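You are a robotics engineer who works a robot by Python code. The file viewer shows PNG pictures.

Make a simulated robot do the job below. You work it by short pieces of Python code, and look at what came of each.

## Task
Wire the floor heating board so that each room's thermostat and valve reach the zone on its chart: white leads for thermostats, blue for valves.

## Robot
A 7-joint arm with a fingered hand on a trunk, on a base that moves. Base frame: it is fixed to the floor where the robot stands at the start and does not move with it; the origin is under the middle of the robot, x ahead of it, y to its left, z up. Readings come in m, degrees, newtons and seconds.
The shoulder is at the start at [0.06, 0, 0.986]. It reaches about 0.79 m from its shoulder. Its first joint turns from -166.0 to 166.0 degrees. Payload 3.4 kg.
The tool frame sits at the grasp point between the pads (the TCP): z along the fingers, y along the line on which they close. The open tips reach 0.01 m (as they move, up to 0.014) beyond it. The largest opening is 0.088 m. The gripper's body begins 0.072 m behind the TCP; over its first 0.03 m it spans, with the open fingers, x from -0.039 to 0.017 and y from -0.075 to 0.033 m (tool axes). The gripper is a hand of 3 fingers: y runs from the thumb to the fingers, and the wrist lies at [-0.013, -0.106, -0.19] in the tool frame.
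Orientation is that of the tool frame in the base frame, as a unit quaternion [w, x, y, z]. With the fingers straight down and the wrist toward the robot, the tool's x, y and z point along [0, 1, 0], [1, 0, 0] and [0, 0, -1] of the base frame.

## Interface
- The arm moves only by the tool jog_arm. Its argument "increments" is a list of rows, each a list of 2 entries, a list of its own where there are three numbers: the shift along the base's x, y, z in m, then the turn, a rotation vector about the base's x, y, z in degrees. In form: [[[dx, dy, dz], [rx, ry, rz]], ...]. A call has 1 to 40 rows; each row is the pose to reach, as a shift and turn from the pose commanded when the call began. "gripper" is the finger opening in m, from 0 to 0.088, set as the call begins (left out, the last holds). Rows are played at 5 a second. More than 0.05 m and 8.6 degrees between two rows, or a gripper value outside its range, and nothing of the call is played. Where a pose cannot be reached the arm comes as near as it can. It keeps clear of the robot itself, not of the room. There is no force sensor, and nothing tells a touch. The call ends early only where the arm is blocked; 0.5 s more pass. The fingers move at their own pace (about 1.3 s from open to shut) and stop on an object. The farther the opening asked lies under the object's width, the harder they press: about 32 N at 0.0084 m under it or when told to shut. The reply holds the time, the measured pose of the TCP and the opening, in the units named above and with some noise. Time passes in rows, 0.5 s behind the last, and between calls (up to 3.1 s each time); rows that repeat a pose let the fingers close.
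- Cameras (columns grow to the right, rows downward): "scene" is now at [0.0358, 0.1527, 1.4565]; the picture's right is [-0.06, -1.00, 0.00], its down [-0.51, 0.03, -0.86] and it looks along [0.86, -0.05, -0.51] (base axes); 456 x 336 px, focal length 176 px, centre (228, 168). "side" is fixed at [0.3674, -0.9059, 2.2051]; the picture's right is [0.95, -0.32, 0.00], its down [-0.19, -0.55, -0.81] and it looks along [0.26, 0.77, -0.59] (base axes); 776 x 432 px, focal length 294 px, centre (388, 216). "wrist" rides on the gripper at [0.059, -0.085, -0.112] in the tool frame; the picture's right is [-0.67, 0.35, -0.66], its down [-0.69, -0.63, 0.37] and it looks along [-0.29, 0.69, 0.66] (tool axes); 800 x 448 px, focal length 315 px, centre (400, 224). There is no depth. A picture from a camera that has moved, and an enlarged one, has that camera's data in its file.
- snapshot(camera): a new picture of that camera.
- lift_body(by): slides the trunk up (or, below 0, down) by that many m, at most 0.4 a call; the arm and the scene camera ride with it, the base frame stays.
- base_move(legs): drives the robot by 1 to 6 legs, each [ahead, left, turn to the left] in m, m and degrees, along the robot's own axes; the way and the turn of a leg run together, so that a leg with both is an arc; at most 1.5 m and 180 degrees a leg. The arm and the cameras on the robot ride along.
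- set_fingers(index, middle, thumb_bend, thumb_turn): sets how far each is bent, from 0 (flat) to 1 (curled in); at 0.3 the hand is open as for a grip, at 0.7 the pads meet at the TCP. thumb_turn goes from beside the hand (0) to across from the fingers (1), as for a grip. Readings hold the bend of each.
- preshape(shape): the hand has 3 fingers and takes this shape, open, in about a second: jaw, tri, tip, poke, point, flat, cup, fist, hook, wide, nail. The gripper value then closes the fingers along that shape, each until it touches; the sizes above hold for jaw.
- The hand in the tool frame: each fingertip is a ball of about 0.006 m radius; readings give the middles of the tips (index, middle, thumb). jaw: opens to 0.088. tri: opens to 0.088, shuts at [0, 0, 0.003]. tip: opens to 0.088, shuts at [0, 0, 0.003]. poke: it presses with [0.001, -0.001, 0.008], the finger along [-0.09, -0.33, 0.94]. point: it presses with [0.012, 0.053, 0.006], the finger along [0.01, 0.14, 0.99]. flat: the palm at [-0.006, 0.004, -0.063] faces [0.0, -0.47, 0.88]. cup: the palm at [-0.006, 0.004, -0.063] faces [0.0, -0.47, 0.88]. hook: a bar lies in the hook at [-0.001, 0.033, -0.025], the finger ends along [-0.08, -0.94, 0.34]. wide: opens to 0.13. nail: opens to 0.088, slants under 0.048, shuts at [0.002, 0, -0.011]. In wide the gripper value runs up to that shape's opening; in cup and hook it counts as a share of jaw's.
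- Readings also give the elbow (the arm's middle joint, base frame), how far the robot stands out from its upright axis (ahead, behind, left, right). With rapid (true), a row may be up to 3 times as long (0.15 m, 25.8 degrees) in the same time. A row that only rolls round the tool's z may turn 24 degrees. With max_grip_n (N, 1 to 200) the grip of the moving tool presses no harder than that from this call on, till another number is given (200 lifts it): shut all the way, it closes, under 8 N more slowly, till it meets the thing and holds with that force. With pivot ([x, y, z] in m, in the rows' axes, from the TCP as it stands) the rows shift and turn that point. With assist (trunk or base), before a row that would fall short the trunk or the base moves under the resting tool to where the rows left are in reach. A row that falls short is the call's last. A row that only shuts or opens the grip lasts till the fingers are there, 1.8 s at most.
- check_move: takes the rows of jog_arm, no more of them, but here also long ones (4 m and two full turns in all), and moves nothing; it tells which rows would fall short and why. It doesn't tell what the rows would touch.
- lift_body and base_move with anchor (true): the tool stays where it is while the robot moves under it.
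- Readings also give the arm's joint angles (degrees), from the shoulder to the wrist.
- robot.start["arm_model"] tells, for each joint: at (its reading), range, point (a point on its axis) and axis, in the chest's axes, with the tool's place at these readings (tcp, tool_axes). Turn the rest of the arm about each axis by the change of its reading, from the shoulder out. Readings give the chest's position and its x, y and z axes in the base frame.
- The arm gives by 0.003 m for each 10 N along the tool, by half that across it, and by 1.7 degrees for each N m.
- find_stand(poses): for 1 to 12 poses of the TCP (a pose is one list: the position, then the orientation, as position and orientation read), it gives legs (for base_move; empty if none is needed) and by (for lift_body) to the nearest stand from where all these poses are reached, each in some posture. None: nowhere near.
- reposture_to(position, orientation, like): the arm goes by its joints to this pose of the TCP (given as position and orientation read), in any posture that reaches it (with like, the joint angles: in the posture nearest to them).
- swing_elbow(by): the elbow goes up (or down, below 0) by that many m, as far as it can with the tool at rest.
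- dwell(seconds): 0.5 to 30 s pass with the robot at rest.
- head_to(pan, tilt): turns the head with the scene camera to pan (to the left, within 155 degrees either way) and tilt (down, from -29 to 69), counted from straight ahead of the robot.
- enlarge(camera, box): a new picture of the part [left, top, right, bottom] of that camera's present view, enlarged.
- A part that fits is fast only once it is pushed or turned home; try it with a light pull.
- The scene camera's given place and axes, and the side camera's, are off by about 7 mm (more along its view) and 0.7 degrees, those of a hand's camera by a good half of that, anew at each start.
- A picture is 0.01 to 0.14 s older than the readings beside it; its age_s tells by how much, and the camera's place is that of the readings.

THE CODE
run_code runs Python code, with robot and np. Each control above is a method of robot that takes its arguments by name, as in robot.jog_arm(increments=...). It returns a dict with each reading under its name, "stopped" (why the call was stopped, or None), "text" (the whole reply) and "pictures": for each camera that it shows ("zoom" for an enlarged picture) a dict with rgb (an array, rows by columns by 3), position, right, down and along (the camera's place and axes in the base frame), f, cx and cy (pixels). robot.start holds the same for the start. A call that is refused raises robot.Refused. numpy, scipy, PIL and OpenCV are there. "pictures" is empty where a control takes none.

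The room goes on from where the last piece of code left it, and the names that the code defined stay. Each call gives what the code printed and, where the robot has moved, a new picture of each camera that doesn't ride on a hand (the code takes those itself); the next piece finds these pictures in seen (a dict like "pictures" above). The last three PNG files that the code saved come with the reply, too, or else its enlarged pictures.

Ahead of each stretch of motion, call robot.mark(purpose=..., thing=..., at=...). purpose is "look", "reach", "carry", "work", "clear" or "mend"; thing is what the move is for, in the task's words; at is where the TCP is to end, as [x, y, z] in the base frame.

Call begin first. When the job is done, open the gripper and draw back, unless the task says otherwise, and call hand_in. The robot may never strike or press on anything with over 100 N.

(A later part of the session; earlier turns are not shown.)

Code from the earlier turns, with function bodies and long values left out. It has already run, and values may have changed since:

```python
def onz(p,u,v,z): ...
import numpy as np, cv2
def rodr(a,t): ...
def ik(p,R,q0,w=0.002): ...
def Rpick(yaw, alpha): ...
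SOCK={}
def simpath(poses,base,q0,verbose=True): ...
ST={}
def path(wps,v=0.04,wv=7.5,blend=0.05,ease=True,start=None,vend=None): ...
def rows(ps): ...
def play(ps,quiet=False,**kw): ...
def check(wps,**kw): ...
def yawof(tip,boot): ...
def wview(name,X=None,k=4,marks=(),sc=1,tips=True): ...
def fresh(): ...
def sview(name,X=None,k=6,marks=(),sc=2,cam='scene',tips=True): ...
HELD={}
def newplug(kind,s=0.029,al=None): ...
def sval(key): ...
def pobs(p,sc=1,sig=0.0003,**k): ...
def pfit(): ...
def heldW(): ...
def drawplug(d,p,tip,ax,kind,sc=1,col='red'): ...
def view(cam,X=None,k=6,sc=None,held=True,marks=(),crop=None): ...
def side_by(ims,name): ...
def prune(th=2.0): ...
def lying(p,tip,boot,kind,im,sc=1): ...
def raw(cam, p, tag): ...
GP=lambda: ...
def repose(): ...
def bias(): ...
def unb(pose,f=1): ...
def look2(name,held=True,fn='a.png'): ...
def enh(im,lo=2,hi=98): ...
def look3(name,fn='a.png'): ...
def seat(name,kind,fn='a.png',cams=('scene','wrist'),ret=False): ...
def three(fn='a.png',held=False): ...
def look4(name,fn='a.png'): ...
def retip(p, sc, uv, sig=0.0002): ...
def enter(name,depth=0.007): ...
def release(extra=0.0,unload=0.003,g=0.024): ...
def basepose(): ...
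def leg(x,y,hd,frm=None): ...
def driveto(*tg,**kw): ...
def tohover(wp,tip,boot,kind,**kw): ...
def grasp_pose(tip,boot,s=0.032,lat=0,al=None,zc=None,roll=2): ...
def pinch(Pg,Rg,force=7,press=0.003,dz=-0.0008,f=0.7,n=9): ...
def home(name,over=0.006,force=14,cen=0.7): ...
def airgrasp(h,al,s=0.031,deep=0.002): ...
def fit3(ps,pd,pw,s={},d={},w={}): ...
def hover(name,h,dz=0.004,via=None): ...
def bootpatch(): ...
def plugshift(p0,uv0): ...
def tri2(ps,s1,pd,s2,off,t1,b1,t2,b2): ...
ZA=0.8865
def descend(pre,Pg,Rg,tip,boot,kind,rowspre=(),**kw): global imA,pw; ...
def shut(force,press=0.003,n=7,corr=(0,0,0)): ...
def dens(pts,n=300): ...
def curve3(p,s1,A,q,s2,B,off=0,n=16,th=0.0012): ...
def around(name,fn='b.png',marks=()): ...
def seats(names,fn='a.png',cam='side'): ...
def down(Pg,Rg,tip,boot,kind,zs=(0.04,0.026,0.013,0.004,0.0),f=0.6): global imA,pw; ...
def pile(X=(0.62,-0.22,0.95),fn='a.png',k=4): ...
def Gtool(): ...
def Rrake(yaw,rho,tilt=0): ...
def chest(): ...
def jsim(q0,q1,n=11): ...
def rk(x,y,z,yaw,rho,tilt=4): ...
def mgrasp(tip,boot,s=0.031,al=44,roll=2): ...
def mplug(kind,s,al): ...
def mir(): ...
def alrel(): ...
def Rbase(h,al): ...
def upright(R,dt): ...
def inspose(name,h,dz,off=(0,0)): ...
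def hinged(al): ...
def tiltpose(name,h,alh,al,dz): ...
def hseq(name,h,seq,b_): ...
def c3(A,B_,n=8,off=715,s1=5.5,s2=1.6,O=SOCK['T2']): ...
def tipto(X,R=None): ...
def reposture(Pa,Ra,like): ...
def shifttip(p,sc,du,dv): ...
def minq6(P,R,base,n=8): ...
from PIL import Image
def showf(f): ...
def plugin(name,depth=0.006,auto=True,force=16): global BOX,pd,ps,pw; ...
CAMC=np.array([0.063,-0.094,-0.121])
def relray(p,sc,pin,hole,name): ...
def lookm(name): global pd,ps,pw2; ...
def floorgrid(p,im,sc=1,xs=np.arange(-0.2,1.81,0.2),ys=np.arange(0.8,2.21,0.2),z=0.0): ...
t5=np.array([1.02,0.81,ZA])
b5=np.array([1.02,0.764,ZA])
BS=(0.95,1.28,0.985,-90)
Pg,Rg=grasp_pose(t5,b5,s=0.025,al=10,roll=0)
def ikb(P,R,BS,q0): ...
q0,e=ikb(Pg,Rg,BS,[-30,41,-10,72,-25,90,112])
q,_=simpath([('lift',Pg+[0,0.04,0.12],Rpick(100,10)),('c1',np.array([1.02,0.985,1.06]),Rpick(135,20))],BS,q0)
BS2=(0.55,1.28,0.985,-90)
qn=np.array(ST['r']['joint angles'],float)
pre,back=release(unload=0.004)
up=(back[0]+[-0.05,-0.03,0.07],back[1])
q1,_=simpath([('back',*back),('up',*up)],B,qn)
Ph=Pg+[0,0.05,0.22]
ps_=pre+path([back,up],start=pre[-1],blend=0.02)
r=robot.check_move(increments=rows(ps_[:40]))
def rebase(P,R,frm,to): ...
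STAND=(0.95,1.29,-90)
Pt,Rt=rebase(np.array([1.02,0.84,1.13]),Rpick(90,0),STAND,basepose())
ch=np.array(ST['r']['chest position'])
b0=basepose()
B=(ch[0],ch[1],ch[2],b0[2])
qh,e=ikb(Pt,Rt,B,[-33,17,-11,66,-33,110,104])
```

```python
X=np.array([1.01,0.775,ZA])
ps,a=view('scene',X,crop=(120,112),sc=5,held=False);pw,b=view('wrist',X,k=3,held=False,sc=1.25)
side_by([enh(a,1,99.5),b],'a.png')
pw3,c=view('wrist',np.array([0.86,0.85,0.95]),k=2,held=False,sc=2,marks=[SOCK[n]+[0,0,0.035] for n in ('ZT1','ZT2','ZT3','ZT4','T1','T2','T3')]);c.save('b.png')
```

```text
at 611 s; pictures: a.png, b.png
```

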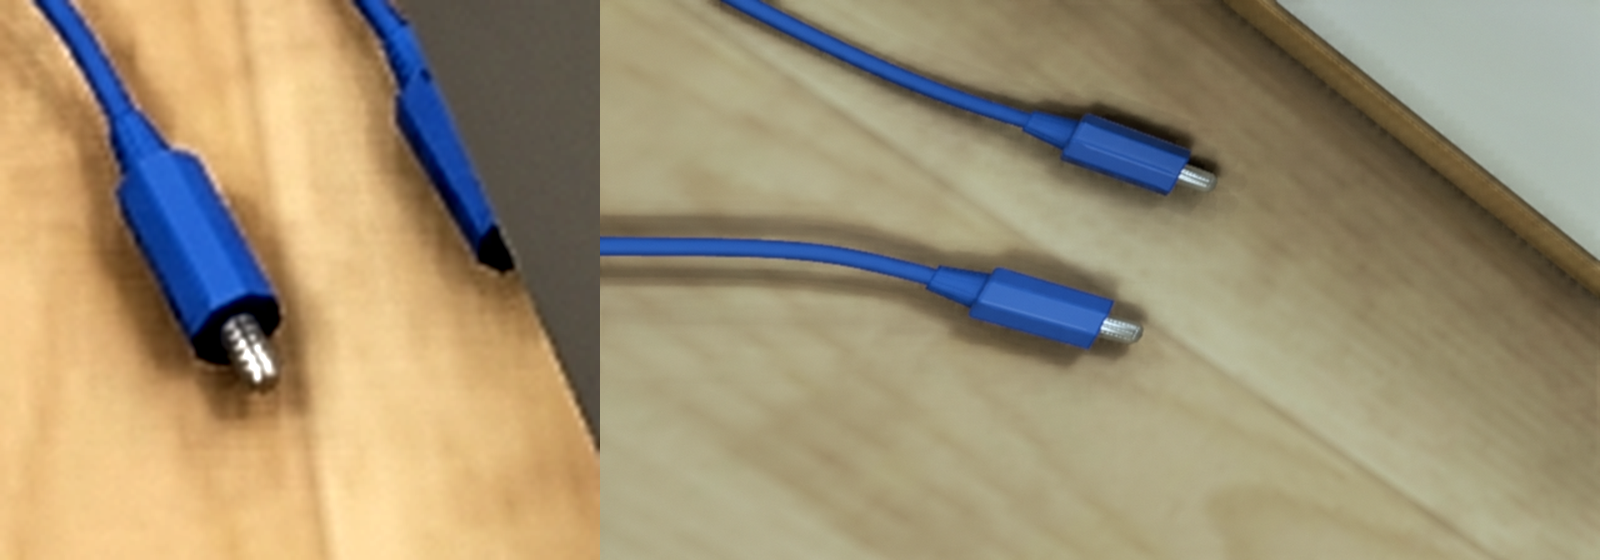

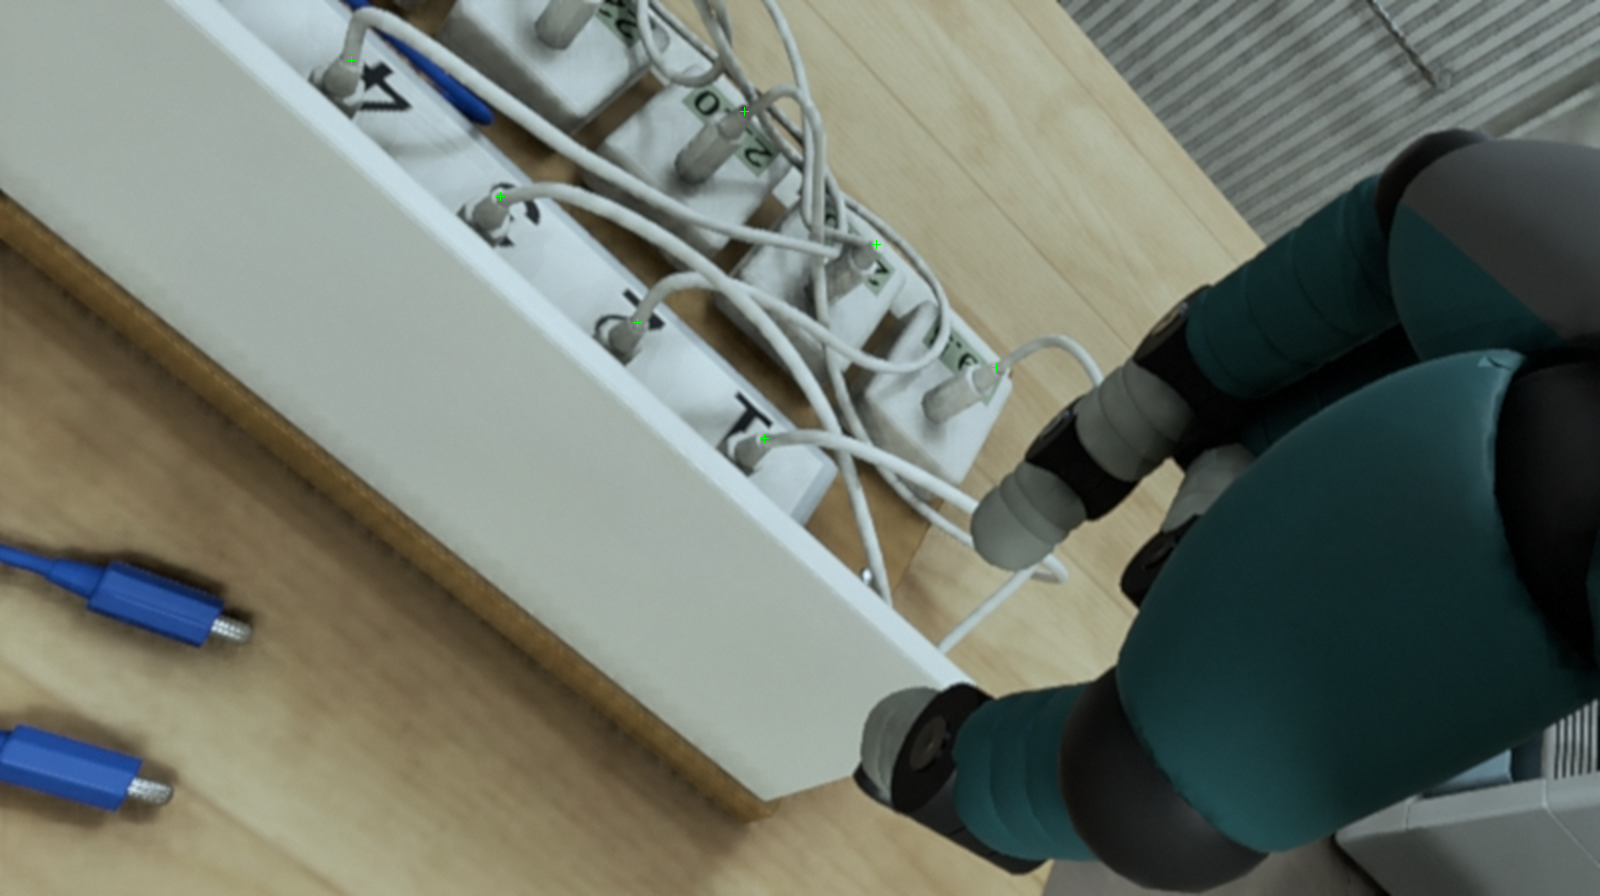

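```python
tip=onz(pw,(1143-600)/1.25,331/1.25,ZA);boot=onz(pw,(930-600)/1.25,277/1.25,ZA);print(tip,boot,np.linalg.norm(tip-boot),yawof(tip,boot))
print(onz(ps,259/5,379/5,ZA),onz(ps,122/5,118/5,ZA))
t6=onz(pw,(1217-600)/1.25,183/1.25,ZA);b6=onz(pw,(1026-600)/1.25,122/1.25,ZA);print('inner',t6,b6,yawof(t6,b6))
print('board corner',onz(pw3,755/2,822/2,0.881),onz(pw3,0,235/2,0.881),'chart foot',onz(pw3,767/2,800/2,0.899),'chart top',onz(pw3,200/2,0,1.01),onz(pw3,950/2,665/2,1.01))
for z in (0.89,0.93,0.97): print('white loop',z,onz(pw3,1065/2,572/2,z))
ch=np.array(ST['r']['chest position']);b0=basepose();B=(ch[0],ch[1],ch[2],b0[2])
for al in (0,10,20,30):
    Pg,Rg=grasp_pose(tip,boot,s=0.026,al=al,roll=1);q,e=ikb(Pg,Rg,B,[-30,41,-10,72,-25,90,112]);print(al,np.round(q),e,'knuckle',np.round(Pg+Rg@[0,0.055,-0.05],3),'body',np.round(Pg+Rg@[-0.039,0.033,-0.08],3))
p,c=view('side',np.array([0.88,0.95,0.95]),k=6,held=False,sc=2);c.save('a.png');pd=p
```

```text
[1.0136 0.791  0.8865] [1.0295 0.7483 0.8865] 0.045536299754832976 110.3843445957634
[1.0171 0.7897 0.8865] [1.0311 0.7467 0.8865]
inner [0.9751 0.7781 0.8865] [0.991  0.7354 0.8865] 110.49792315558335
board corner [0.9266 0.9256 0.881 ] [0.9336 0.6655 0.881 ] chart foot [0.9272 0.918  0.899 ] chart top [0.9301 0.6873 1.01  ] [0.9248 0.8964 1.01  ]
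white loop 0.89 [0.7635 0.9866 0.89  ]
white loop 0.93 [0.801  0.9628 0.93  ]
white loop 0.97 [0.8385 0.939  0.97  ]
0 [-26.  67. -10.  31. -32. 113.  73.] 4.3337189376237376e-07 knuckle [0.982 0.718 0.931] body [0.998 0.739 0.977]
10 [-30.  38.  -9.  76. -33.  80.  99.] 2.6048562554033114e-08 knuckle [0.974 0.739 0.94 ] body [0.984 0.778 0.976]
20 [-29.  46.  -8.  63. -31.  91.  90.] 4.646613540297362e-08 knuckle [0.977 0.731 0.937] body [0.989 0.763 0.979]
30 [-27.  57.  -9.  46. -31. 104.  81.] 1.5799799531449422e-07 knuckle [0.98  0.723 0.934] body [0.995 0.748 0.979]
at 611 s; pictures: a.png
```

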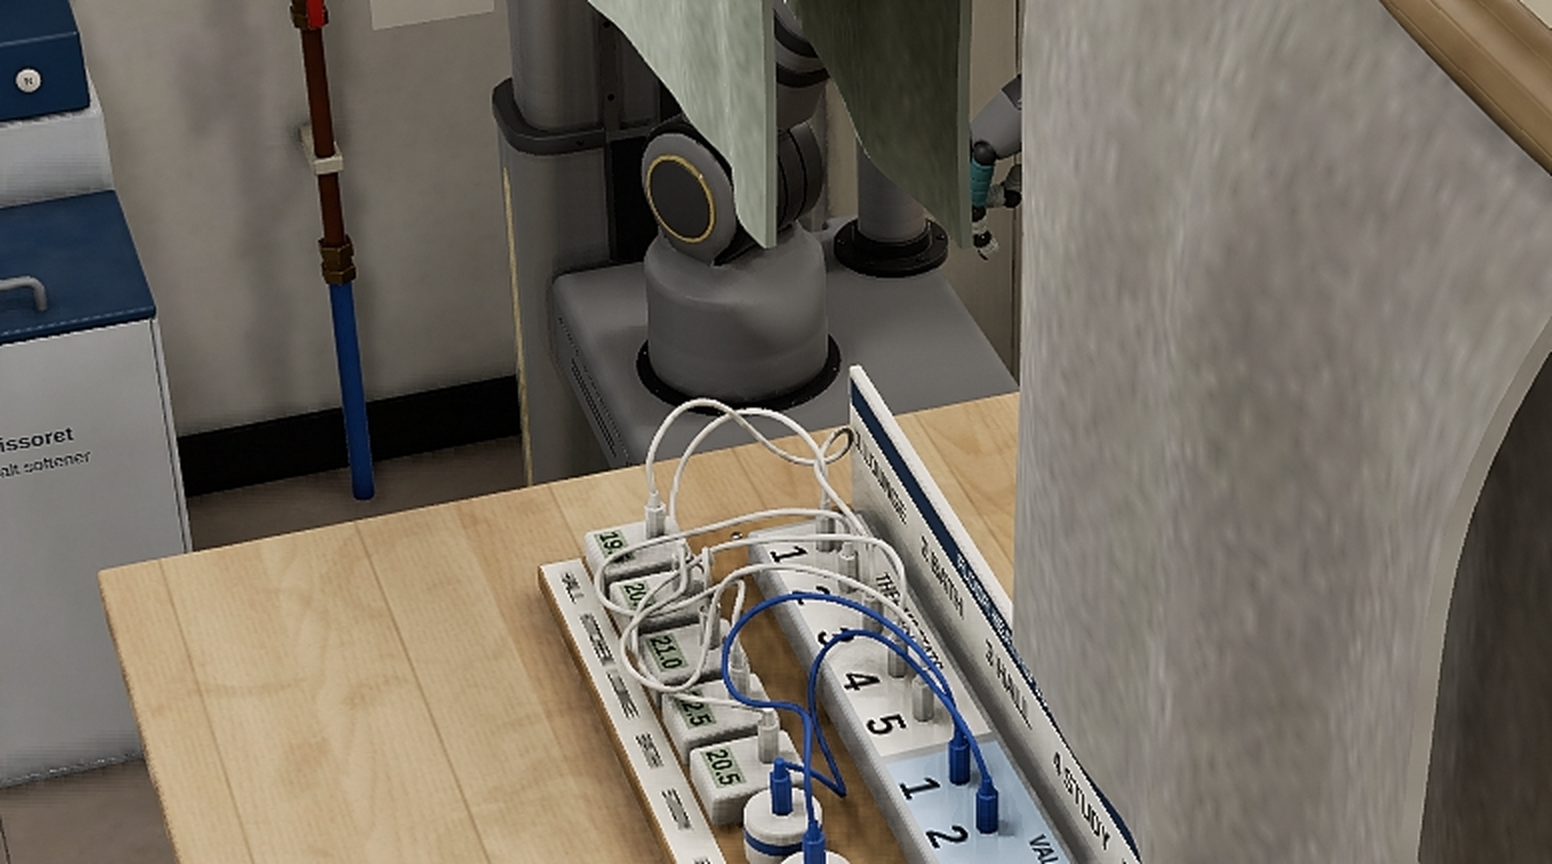

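```python
Pg,Rg=grasp_pose(tip,boot,s=0.028,al=38,roll=1)
qg,e=ikb(Pg,Rg,B,[-30,60,-9,40,-31,108,78]);print(np.round(qg),e)
DRAG=(np.array([1.01,0.835,1.09]),Rpick(172,62))
app=[(np.array([1.015,0.80,1.02]),Rpick(108,12)),(Pg+[0,0,0.045],grasp_pose(tip,boot,s=0.028,al=32,roll=1)[1]),(Pg+[0,0,0.02],Rg),(Pg,Rg)]
lift=[(Pg+[-0.003,0.015,0.03],Rg),(np.array([1.015,0.81,1.0]),Rpick(135,42)),DRAG]
simpath([('a%d'%i,*w) for i,w in enumerate(app)]+[('l%d'%i,*w) for i,w in enumerate(lift)],B,ST['r']['joint angles'])
check(app+lift)
for P,R in lift: print('knuckle',np.round(P+R@[0,0.055,-0.05],3),'body',np.round(P+R@[-0.039,0.033,-0.08],3),'cam',np.round(P+R@CAMC,3))
```

```text
[-33.  75. -48.  23.  -0. 115.  63.] 0.0021743296334474885
  a0         [-31  27  -9  68 -32  98  89] err 0.000 elbow [1.   1.09 1.2 ]
  a1         [-28  61 -13  32 -30 113  72] err 0.000 elbow [1.04 1.01 1.08]
  a2         [-25  77 -17   9 -28 115  64] err 0.019 elbow [1.03 0.98 1.01]
  a3         [-28  73 -21  21 -24 115  67] err 0.033 elbow [1.04 0.99 1.03]
  l0         [-31  63 -22  35 -23 114  68] err 0.000 elbow [1.05 1.01 1.08]
  l1         [-46  37 -27  67 -34  98  53] err 0.000 elbow [1.05 1.09 1.17]
  l2         [-64  14 -29  92 -61  87  31] err 0.000 elbow [1.01 1.17 1.23]
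every row is in reach
fingertips at the last pose, as now bent (base frame): [[1.005, 0.817, 1.089], [1.043, 0.833, 1.115], [1.011, 0.852, 1.09]]
knuckle [0.98  0.73  0.959] body [0.997 0.75  1.007] cam [1.152 0.695 0.974]
knuckle [1.    0.747 1.037] body [1.009 0.769 1.086] cam [1.172 0.786 1.048]
knuckle [1.046 0.774 1.113] body [1.057 0.795 1.162] cam [1.158 0.909 1.091]
at 611 s; pictures: scene, side
```

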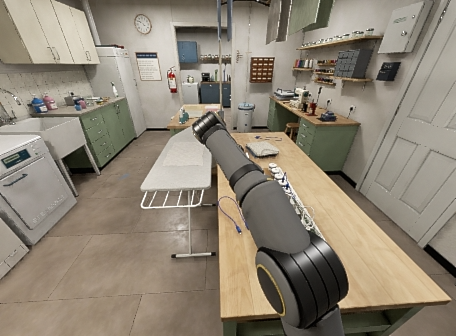

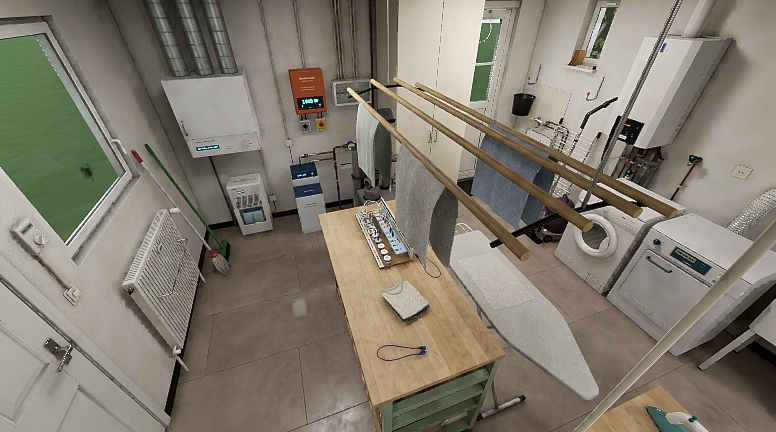

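```python
Pg,Rg=grasp_pose(tip,boot,s=0.028,al=33,roll=1)
app=[(np.array([1.015,0.79,1.02]),Rpick(108,14)),(Pg+[0,0,0.045],Rg)]
check(app+[(Pg-[0,0,0.004],Rg)])
robot.mark(purpose='reach',thing='blue lead',at=Pg.tolist())
pw=tohover(app,tip,boot,'b',blend=0.03)
```

```text
every row is in reach
fingertips at the last pose, as now bent (base frame): [[1.006, 0.758, 0.883], [1.032, 0.749, 0.923], [1.04, 0.769, 0.884]]
t 612.8 P [1.0232 0.7623 0.9343] gap 0.0232 q [-29  65 -21  28 -24 115  69] | off mm [ 0.2 -0.8  0.1] deg [-0.   0.1 -0.1]
[[0.0002, 0.019, 0.0033], [-0.0066, -0.003, -0.0398], [-0.0002, -0.0188, 0.0018]]
at 613 s; pictures: scene, side, a.png
```

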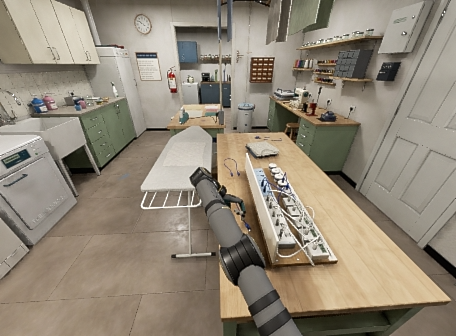

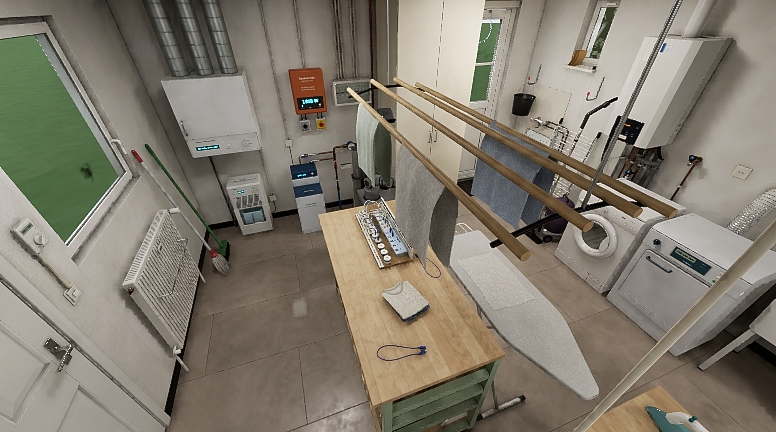

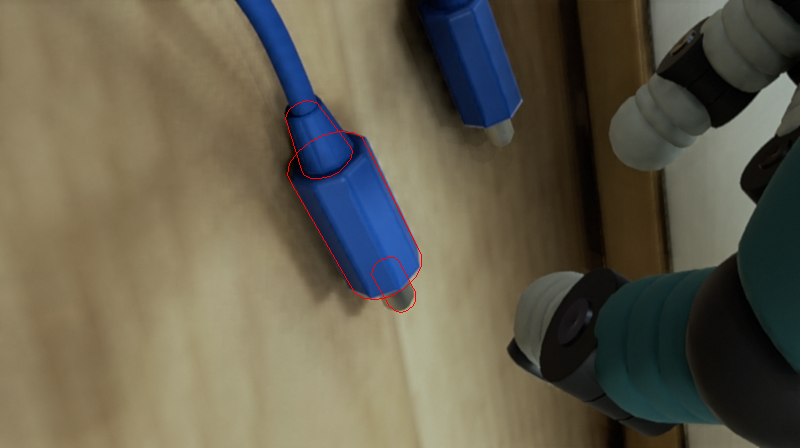

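```python
e=down(Pg,Rg,tip,boot,'b',zs=(0.028,0.014,0.004,0.0))
p,a=view('scene',np.array([0.85,0.93,0.92]),k=3.5,held=False);a=enh(a,0.5,99.8).resize((1368,1008),Image.LANCZOS)
floorgrid(p,a,3,xs=np.arange(0.6,1.11,0.1),ys=(0.95,1.0),z=0.881);a.save('b.png')
```

```text
t 613.9 P [1.0228 0.7615 0.8898] gap 0.0233 q [-30  64 -20  36 -23 108  74] | off mm [-0.  -2.2  1.8] deg [-0.3  0.2 -0.1]
[1.0044 0.7564 0.8873] [1.0383 0.7691 0.8878] err [-0.2 -1.7  0.6]
at 614 s; pictures: scene, side, a.png, b.png
```

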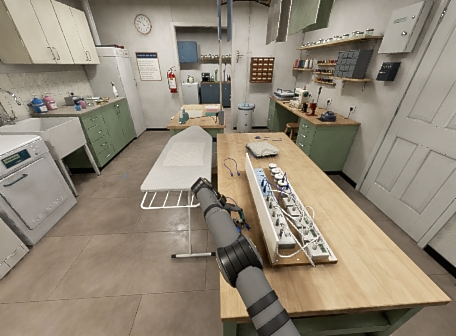

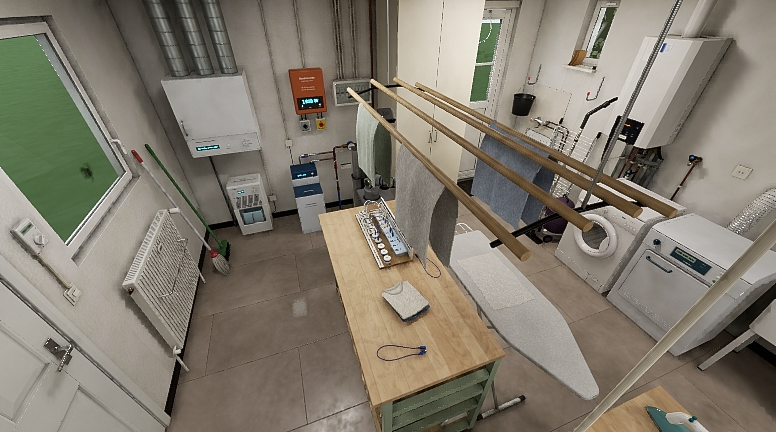

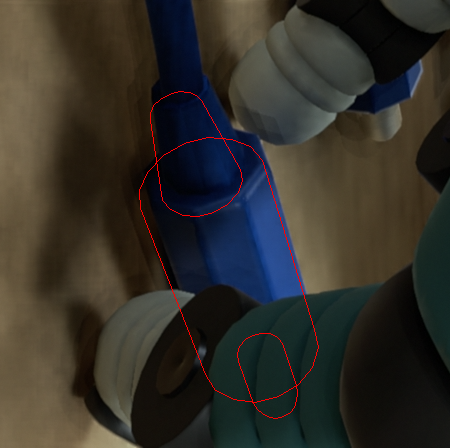

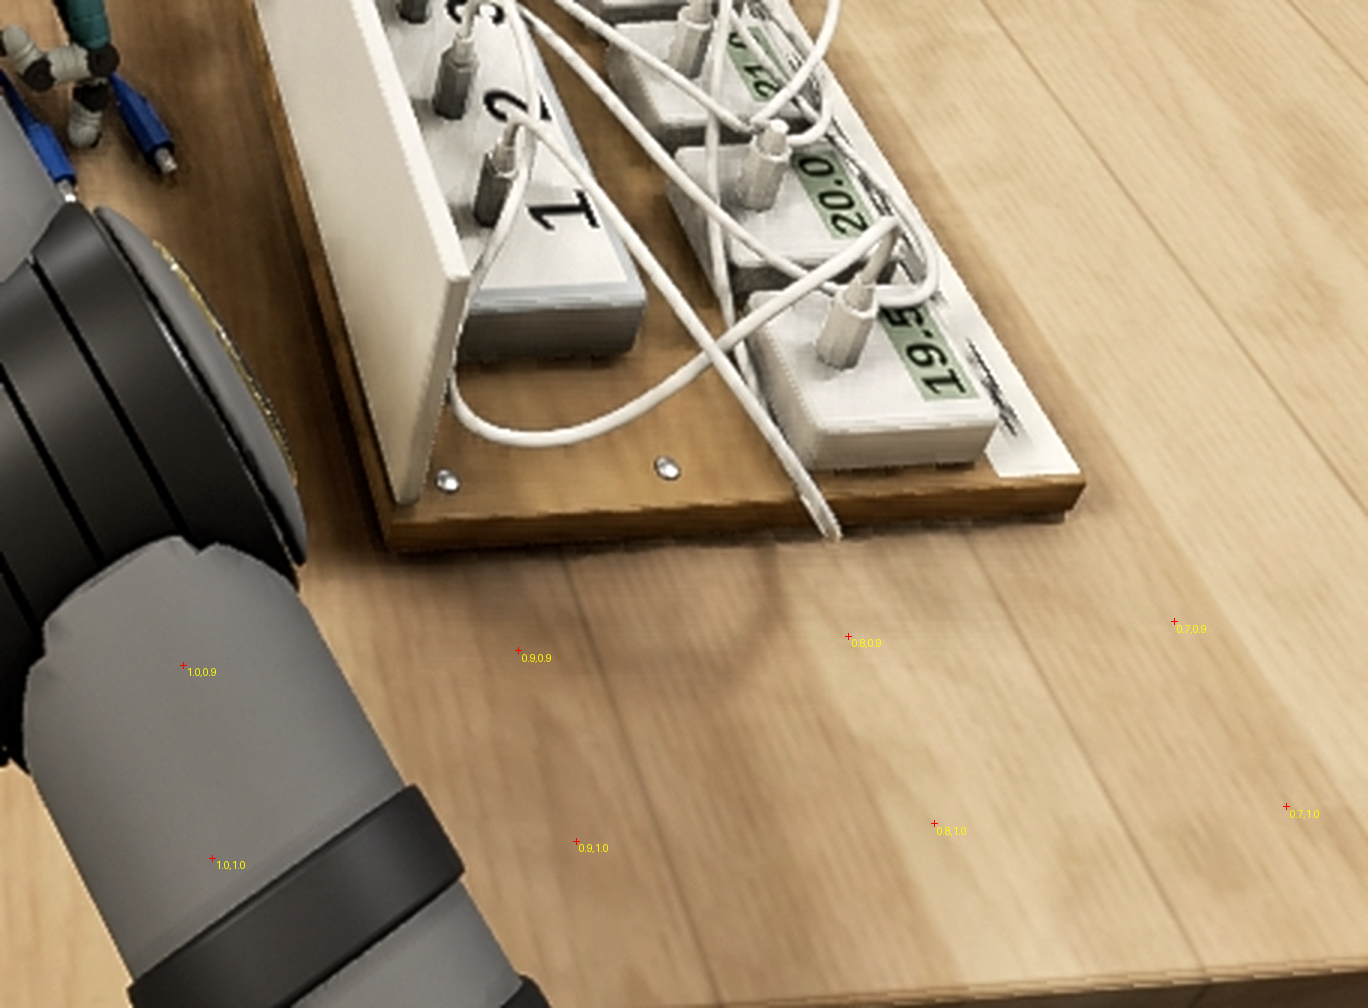

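```python
ok=shut(9,corr=(0,0.001,0))
if ok:
    newplug('b',0.028,33)
    c0,R0=ST['cP'].copy(),ST['cR'].copy()
    DRAG=(np.array([1.01,0.84,1.07]),Rpick(170,60))
    lift=[(c0+[-0.004,0.018,0.035],R0),(np.array([1.012,0.815,0.99]),Rpick(135,42)),DRAG]
    ps_=path(lift,v=0.03,wv=6.5,blend=0.03);r=robot.check_move(increments=rows(ps_[:40]));print(len(ps_),r['text'][:200])
    if 'every row' in r['text']:
        robot.mark(purpose='carry',thing='blue lead',at=[0.6,0.55,1.07]);play(ps_)
        ft=np.array(ST['r']['fingertips']);print('gap',np.linalg.norm(ft[0]-ft[2]))
        _,b=view('wrist',GP(),k=5,crop=(450,448),held=True)
        p,a=view('scene',np.array([1.0,0.75,0.92]),k=2.5,held=False,sc=1.334);side_by([enh(a,0.5,99.8),b],'b.png')
```

```text
t 615.5 P [1.023  0.7649 0.8904] gap 0.0050 q [-31  64 -20  37 -23 108  74] | off mm [0.1 0.3 5.4] deg [-0.3  0.6 -0.2]
[[0.0012, 0.0097, 0.0039], [-0.0073, -0.0032, -0.0456], [-0.0004, -0.0099, 0.0032]] [1.0134 0.7626 0.8867] [1.0315 0.7703 0.8876] gap 0.0197
13 every row is in reach
fingertips at the last pose, as now bent (base frame): [[1.006, 0.83, 1.068], [1.047, 0.836, 1.1], [1.009, 0.849, 1.07]]
t 618.6 P [1.0109 0.8403 1.0715] gap 0.0047 q [-54  14 -18  93 -62  88  36] | off mm [0.9 0.3 1.5] deg [-0.1 -0.3  0.1]
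gap 0.020864563259268092
at 619 s; pictures: scene, side, a.png, b.png
```

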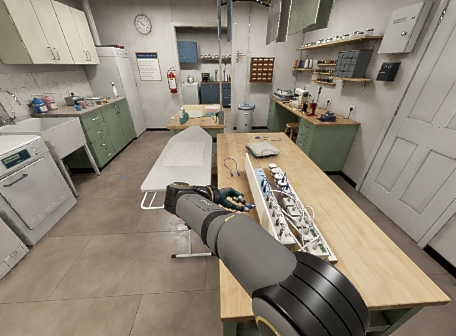

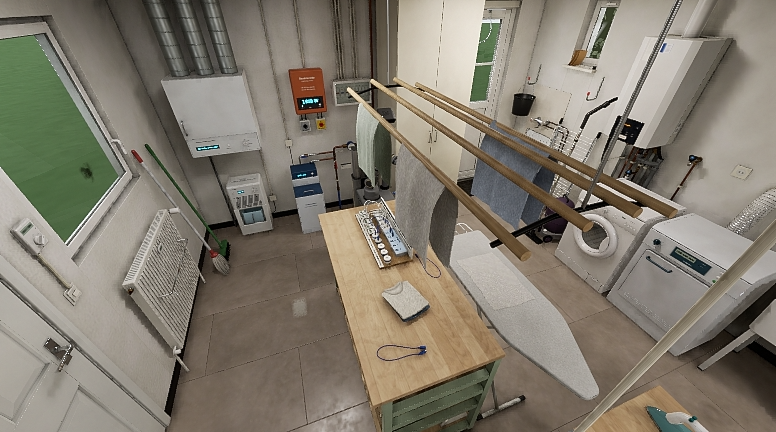

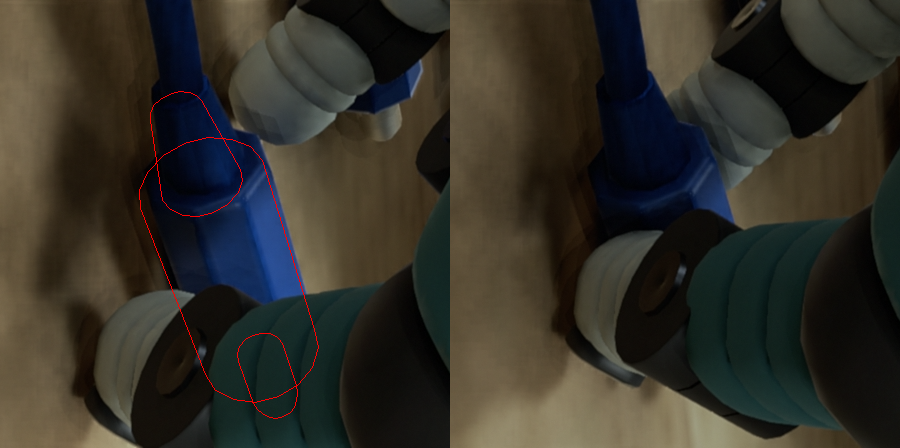

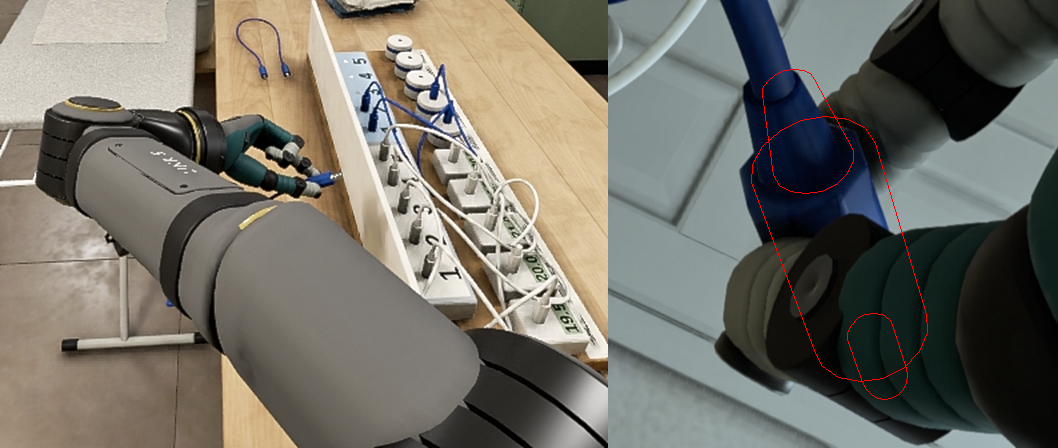

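```python
p,a=view('scene',np.array([1.1,0.78,0.88]),k=4,held=False,sc=2);enh(a,0.5,99.8).save('a.png')
Image.fromarray(robot.snapshot(camera='wrist')['pictures']['wrist']['rgb']).resize((1600,896),Image.LANCZOS).save('b.png')
```

```text
at 619 s; pictures: a.png, b.png
```

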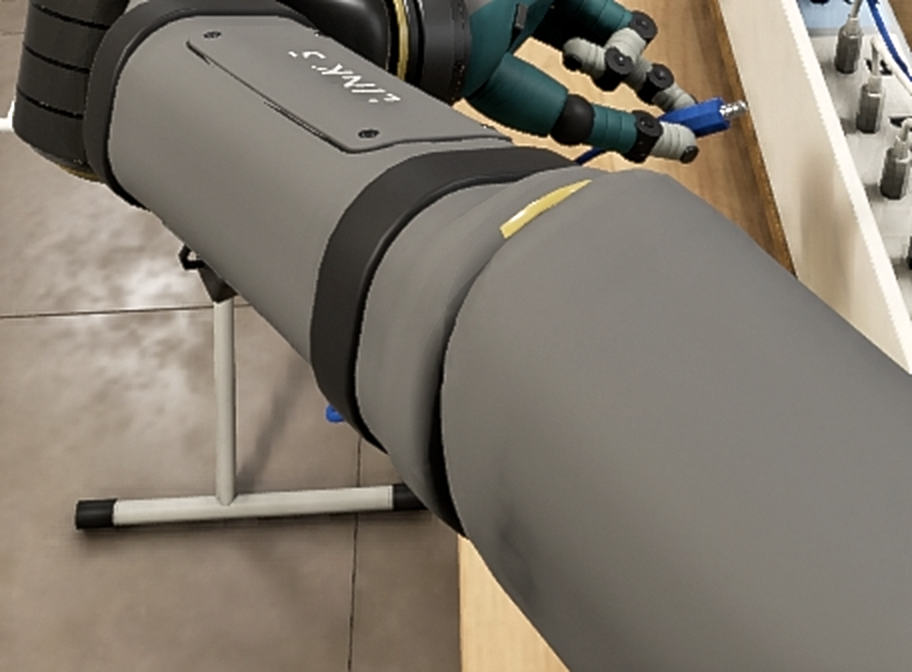

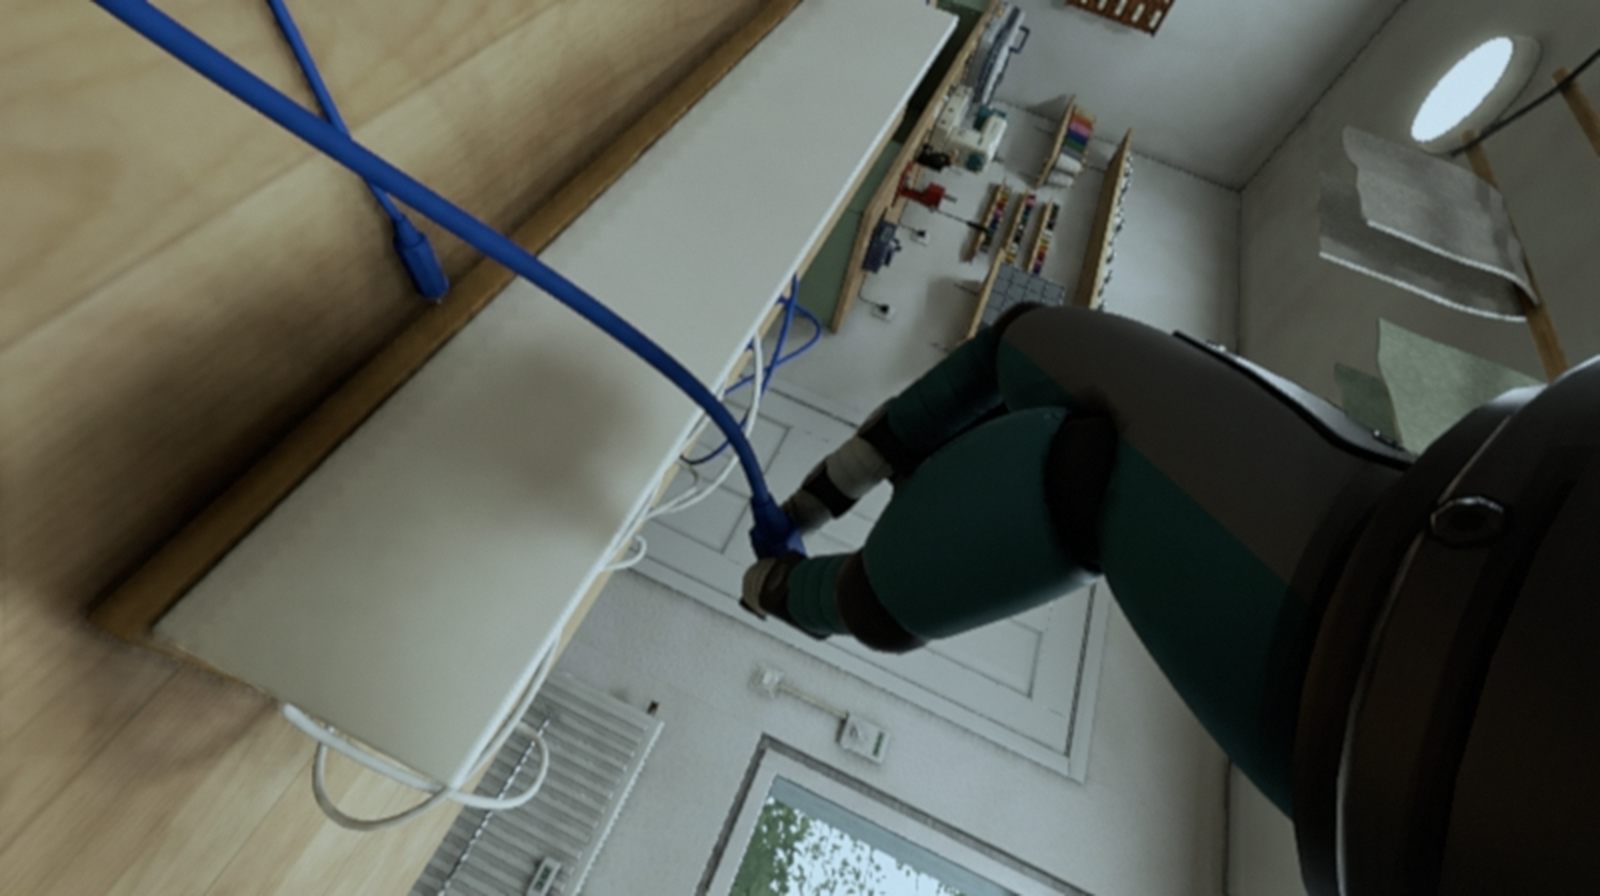

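```python
driveto((0.88,1.44,-90),(0.50,1.44,-90))
ft=np.array(ST['r']['fingertips']);print('gap',np.linalg.norm(ft[0]-ft[2]))
_,b=view('wrist',GP(),k=5,crop=(450,448),held=True,sc=1.5)
p,a=view('scene',np.array([0.82,0.92,0.92]),k=2.5,held=False,sc=2);side_by([enh(a,0.5,99.8),b],'b.png')
p,c=view('side',np.array([0.82,0.95,0.95]),k=6,held=False,sc=1.5);c.save('a.png')
```

```text
t 622.4 P [0.5827 0.9976 1.0702] gap 0.0057 q [-54  14 -18  93 -62  88  36]
base [  0.5076   1.4431 -90.2742]
gap 0.02051974658712919
at 622 s; pictures: scene, side, b.png, a.png
```

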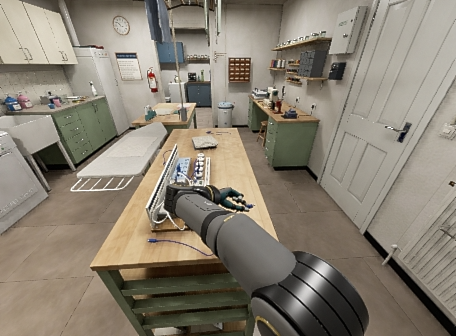

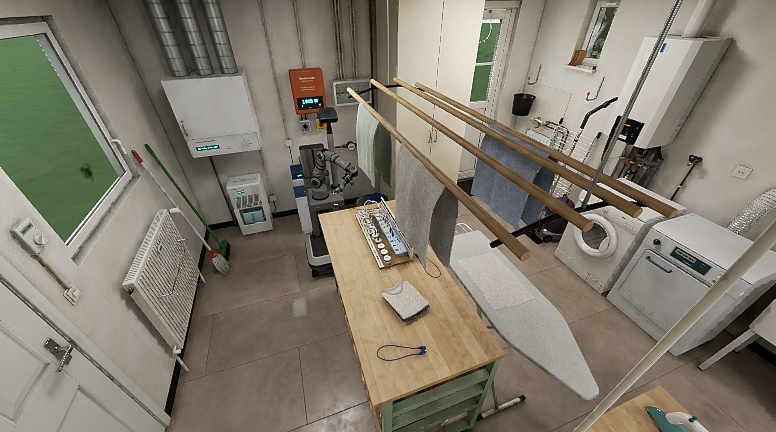

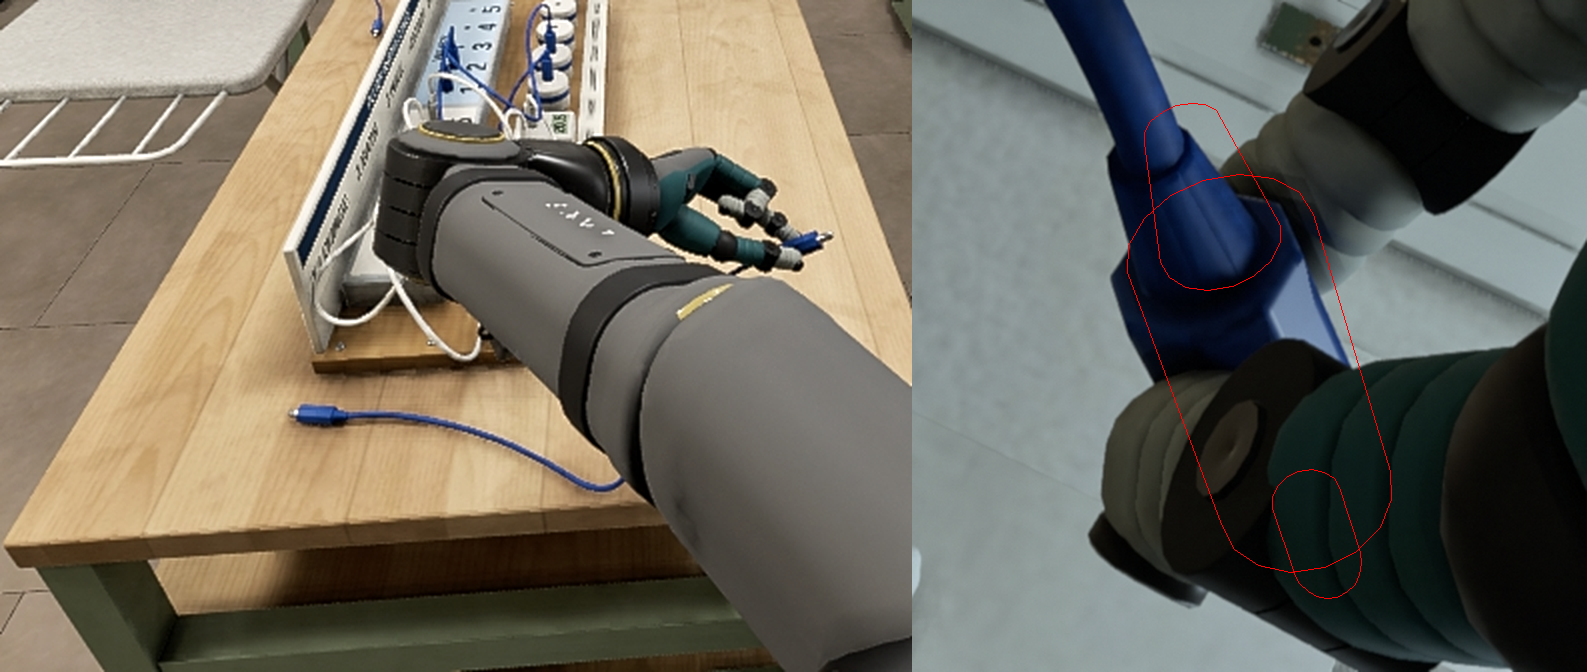

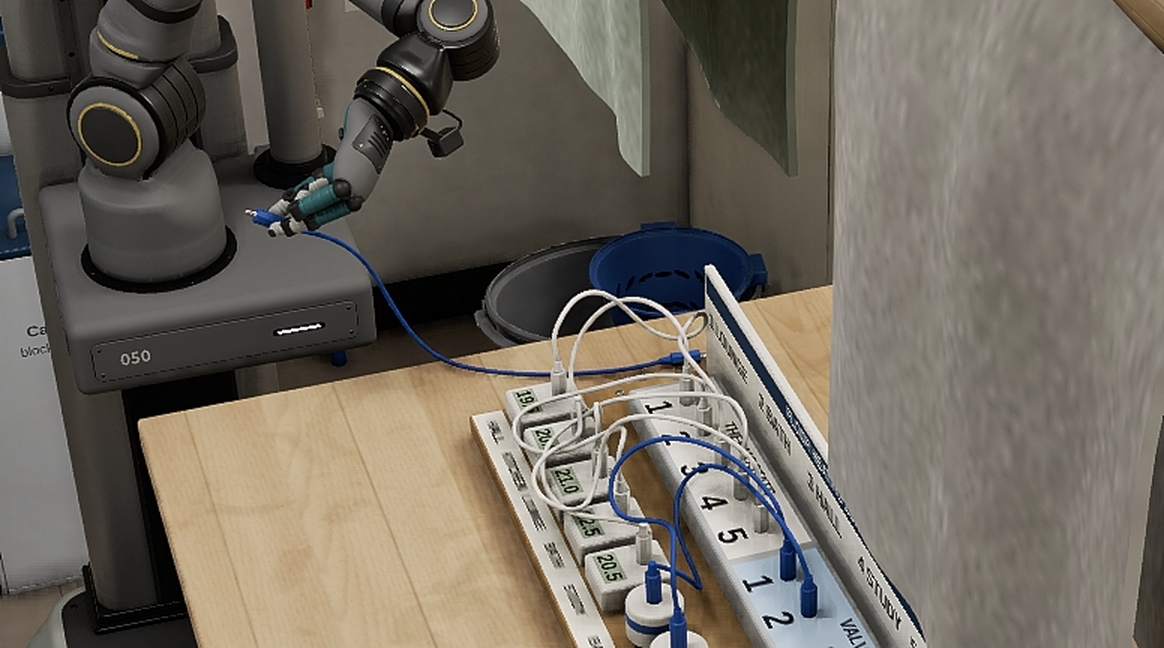

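```python
driveto((0.08,0.72,0),(0.17,0.48,0))
ft=np.array(ST['r']['fingertips']);print('gap',np.linalg.norm(ft[0]-ft[2]))
ps,pd,pw=three('a.png',held=True)
pile((0.66,0.72,0.95),'b.png',3.5)
```

```text
t 629.0 P [0.6076 0.553  1.0709] gap 0.0042 q [-54  14 -18  93 -62  88  36]
base [ 0.161   0.4773 -0.3343]
gap 0.020036217207846395
at 629 s; pictures: scene, side, a.png, b.png
```

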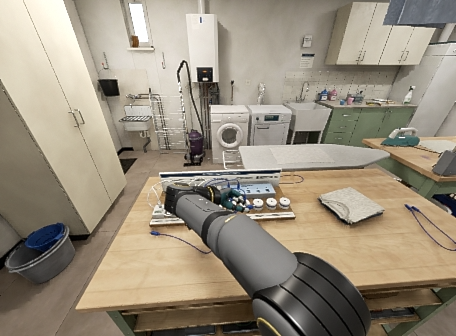

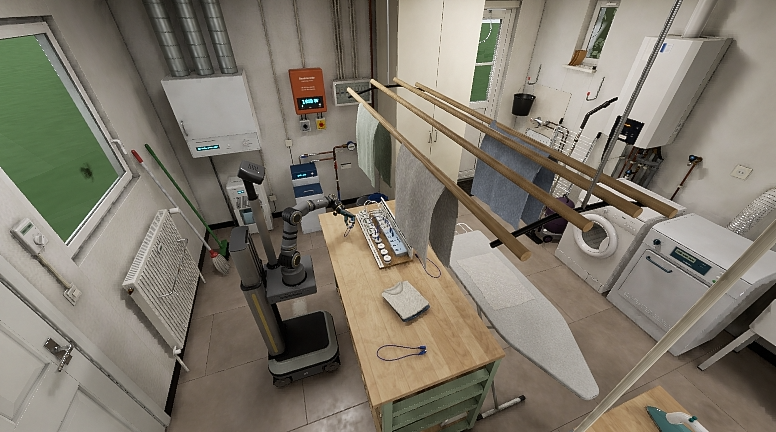

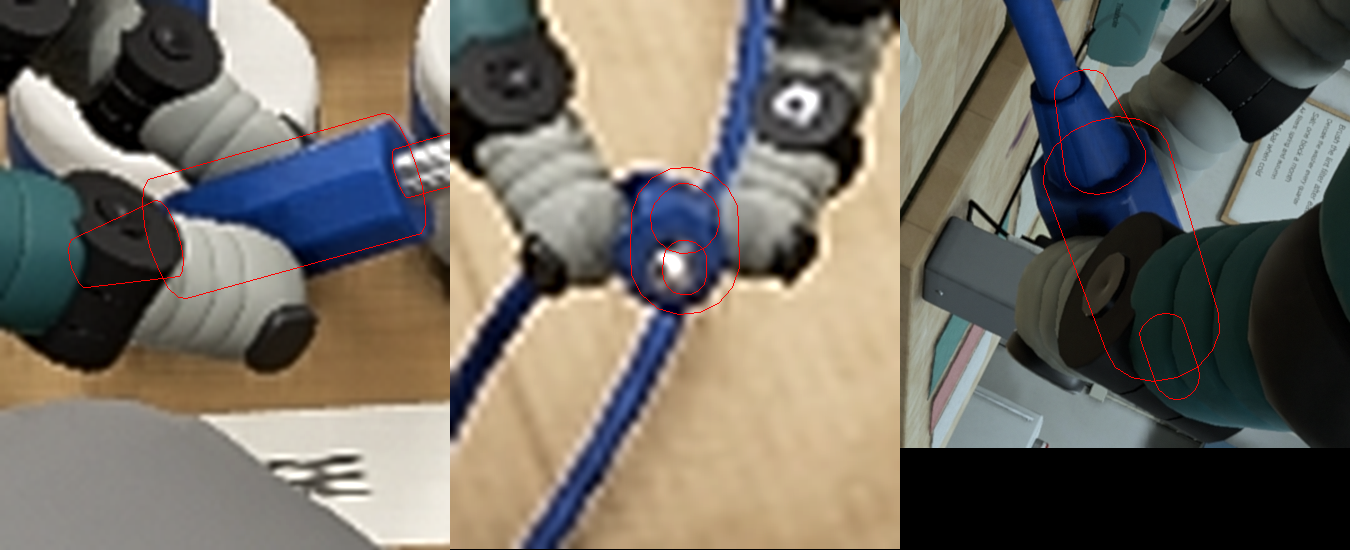

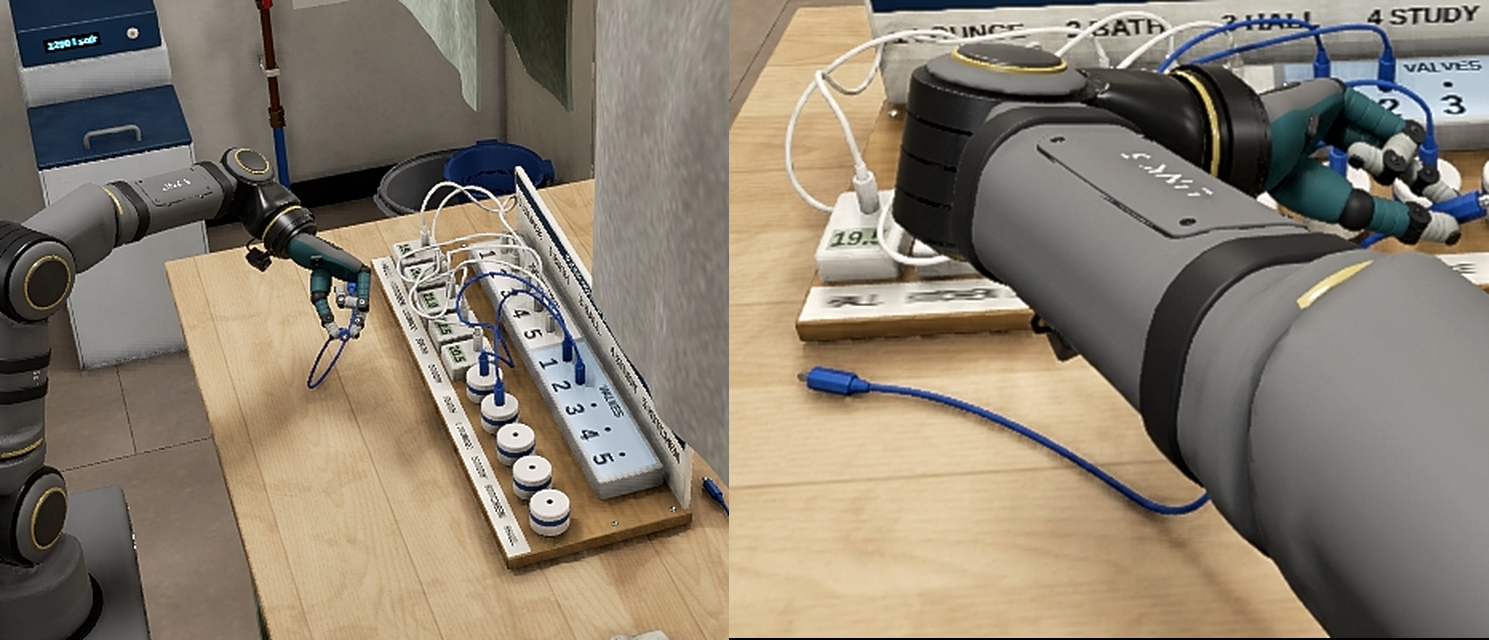

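```python
newplug('b',0.028,29)
P1,R1=inspose('ZV3',54,0.028)
wp=[(np.array([0.595,0.47,1.26]),Rpick(-85,68)),(np.array([0.68,0.55,1.20]),Rpick(-98,20)),(np.array([0.79,0.57,1.12]),Rpick(-115,-35)),(P1+[-0.012,0.012,0.045],R1),(P1,R1)]
ps_=path(wp,v=0.035,wv=6.5,blend=0.04);r=robot.check_move(increments=rows(ps_[:40]));print(len(ps_),r['text'][:300])
ch=np.array(ST['r']['chest position']);b0=basepose();B=(ch[0],ch[1],ch[2],b0[2])
simpath([('w%d'%i,*w) for i,w in enumerate(wp)]+[('in',P1-[0,0,0.042],R1)],B,ST['r']['joint angles'])
```

```text
29 every row is in reach
fingertips at the last pose, as now bent (base frame): [[0.894, 0.492, 0.988], [0.856, 0.459, 1.005], [0.877, 0.502, 0.987]]
  w0         [-54  -8 -19  87 -74  84   0] err 0.000 elbow [0.23 0.47 1.25]
  w1         [-37  21 -27  45 -19  86  12] err 0.000 elbow [0.33 0.54 1.22]
  w2         [-20  19 -21  70  20  45  31] err 0.000 elbow [0.33 0.5  1.22]
  w3         [ 11  31   8  80  75  15 -14] err 0.000 elbow [0.38 0.45 1.19]
  w4         [ 18  38  16  78  87  13 -32] err 0.000 elbow [0.4  0.43 1.17]
  in         [ 20  43  20  80 110  13 -59] err 0.000 elbow [0.41 0.42 1.16]
at 629 s; pictures: scene, side
```

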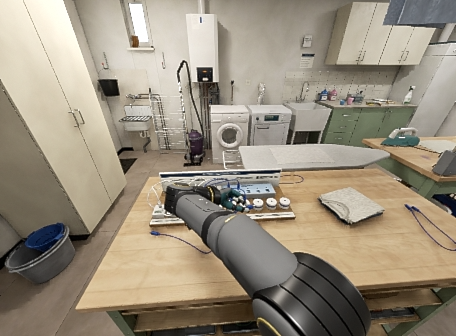

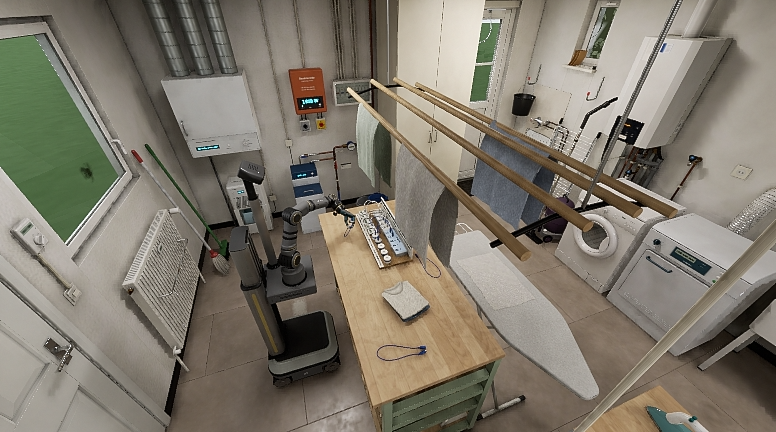

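```python
robot.mark(purpose='carry',thing='blue lead',at=P1.tolist());play(ps_)
ft=np.array(ST['r']['fingertips']);print('gap',np.linalg.norm(ft[0]-ft[2]))
pile((0.76,0.58,0.95),'b.png',4);ps,pd,pw=three('c.png',held=True)
```

```text
t 635.3 P [0.8839 0.4944 0.9886] gap 0.0043 q [ 19  39  18  78  84  12 -30] | off mm [-0.  -0.3  0.6] deg [-0.  -0.  -0.1]
gap 0.02206490425993279
at 636 s; pictures: scene, side, b.png, c.png
```

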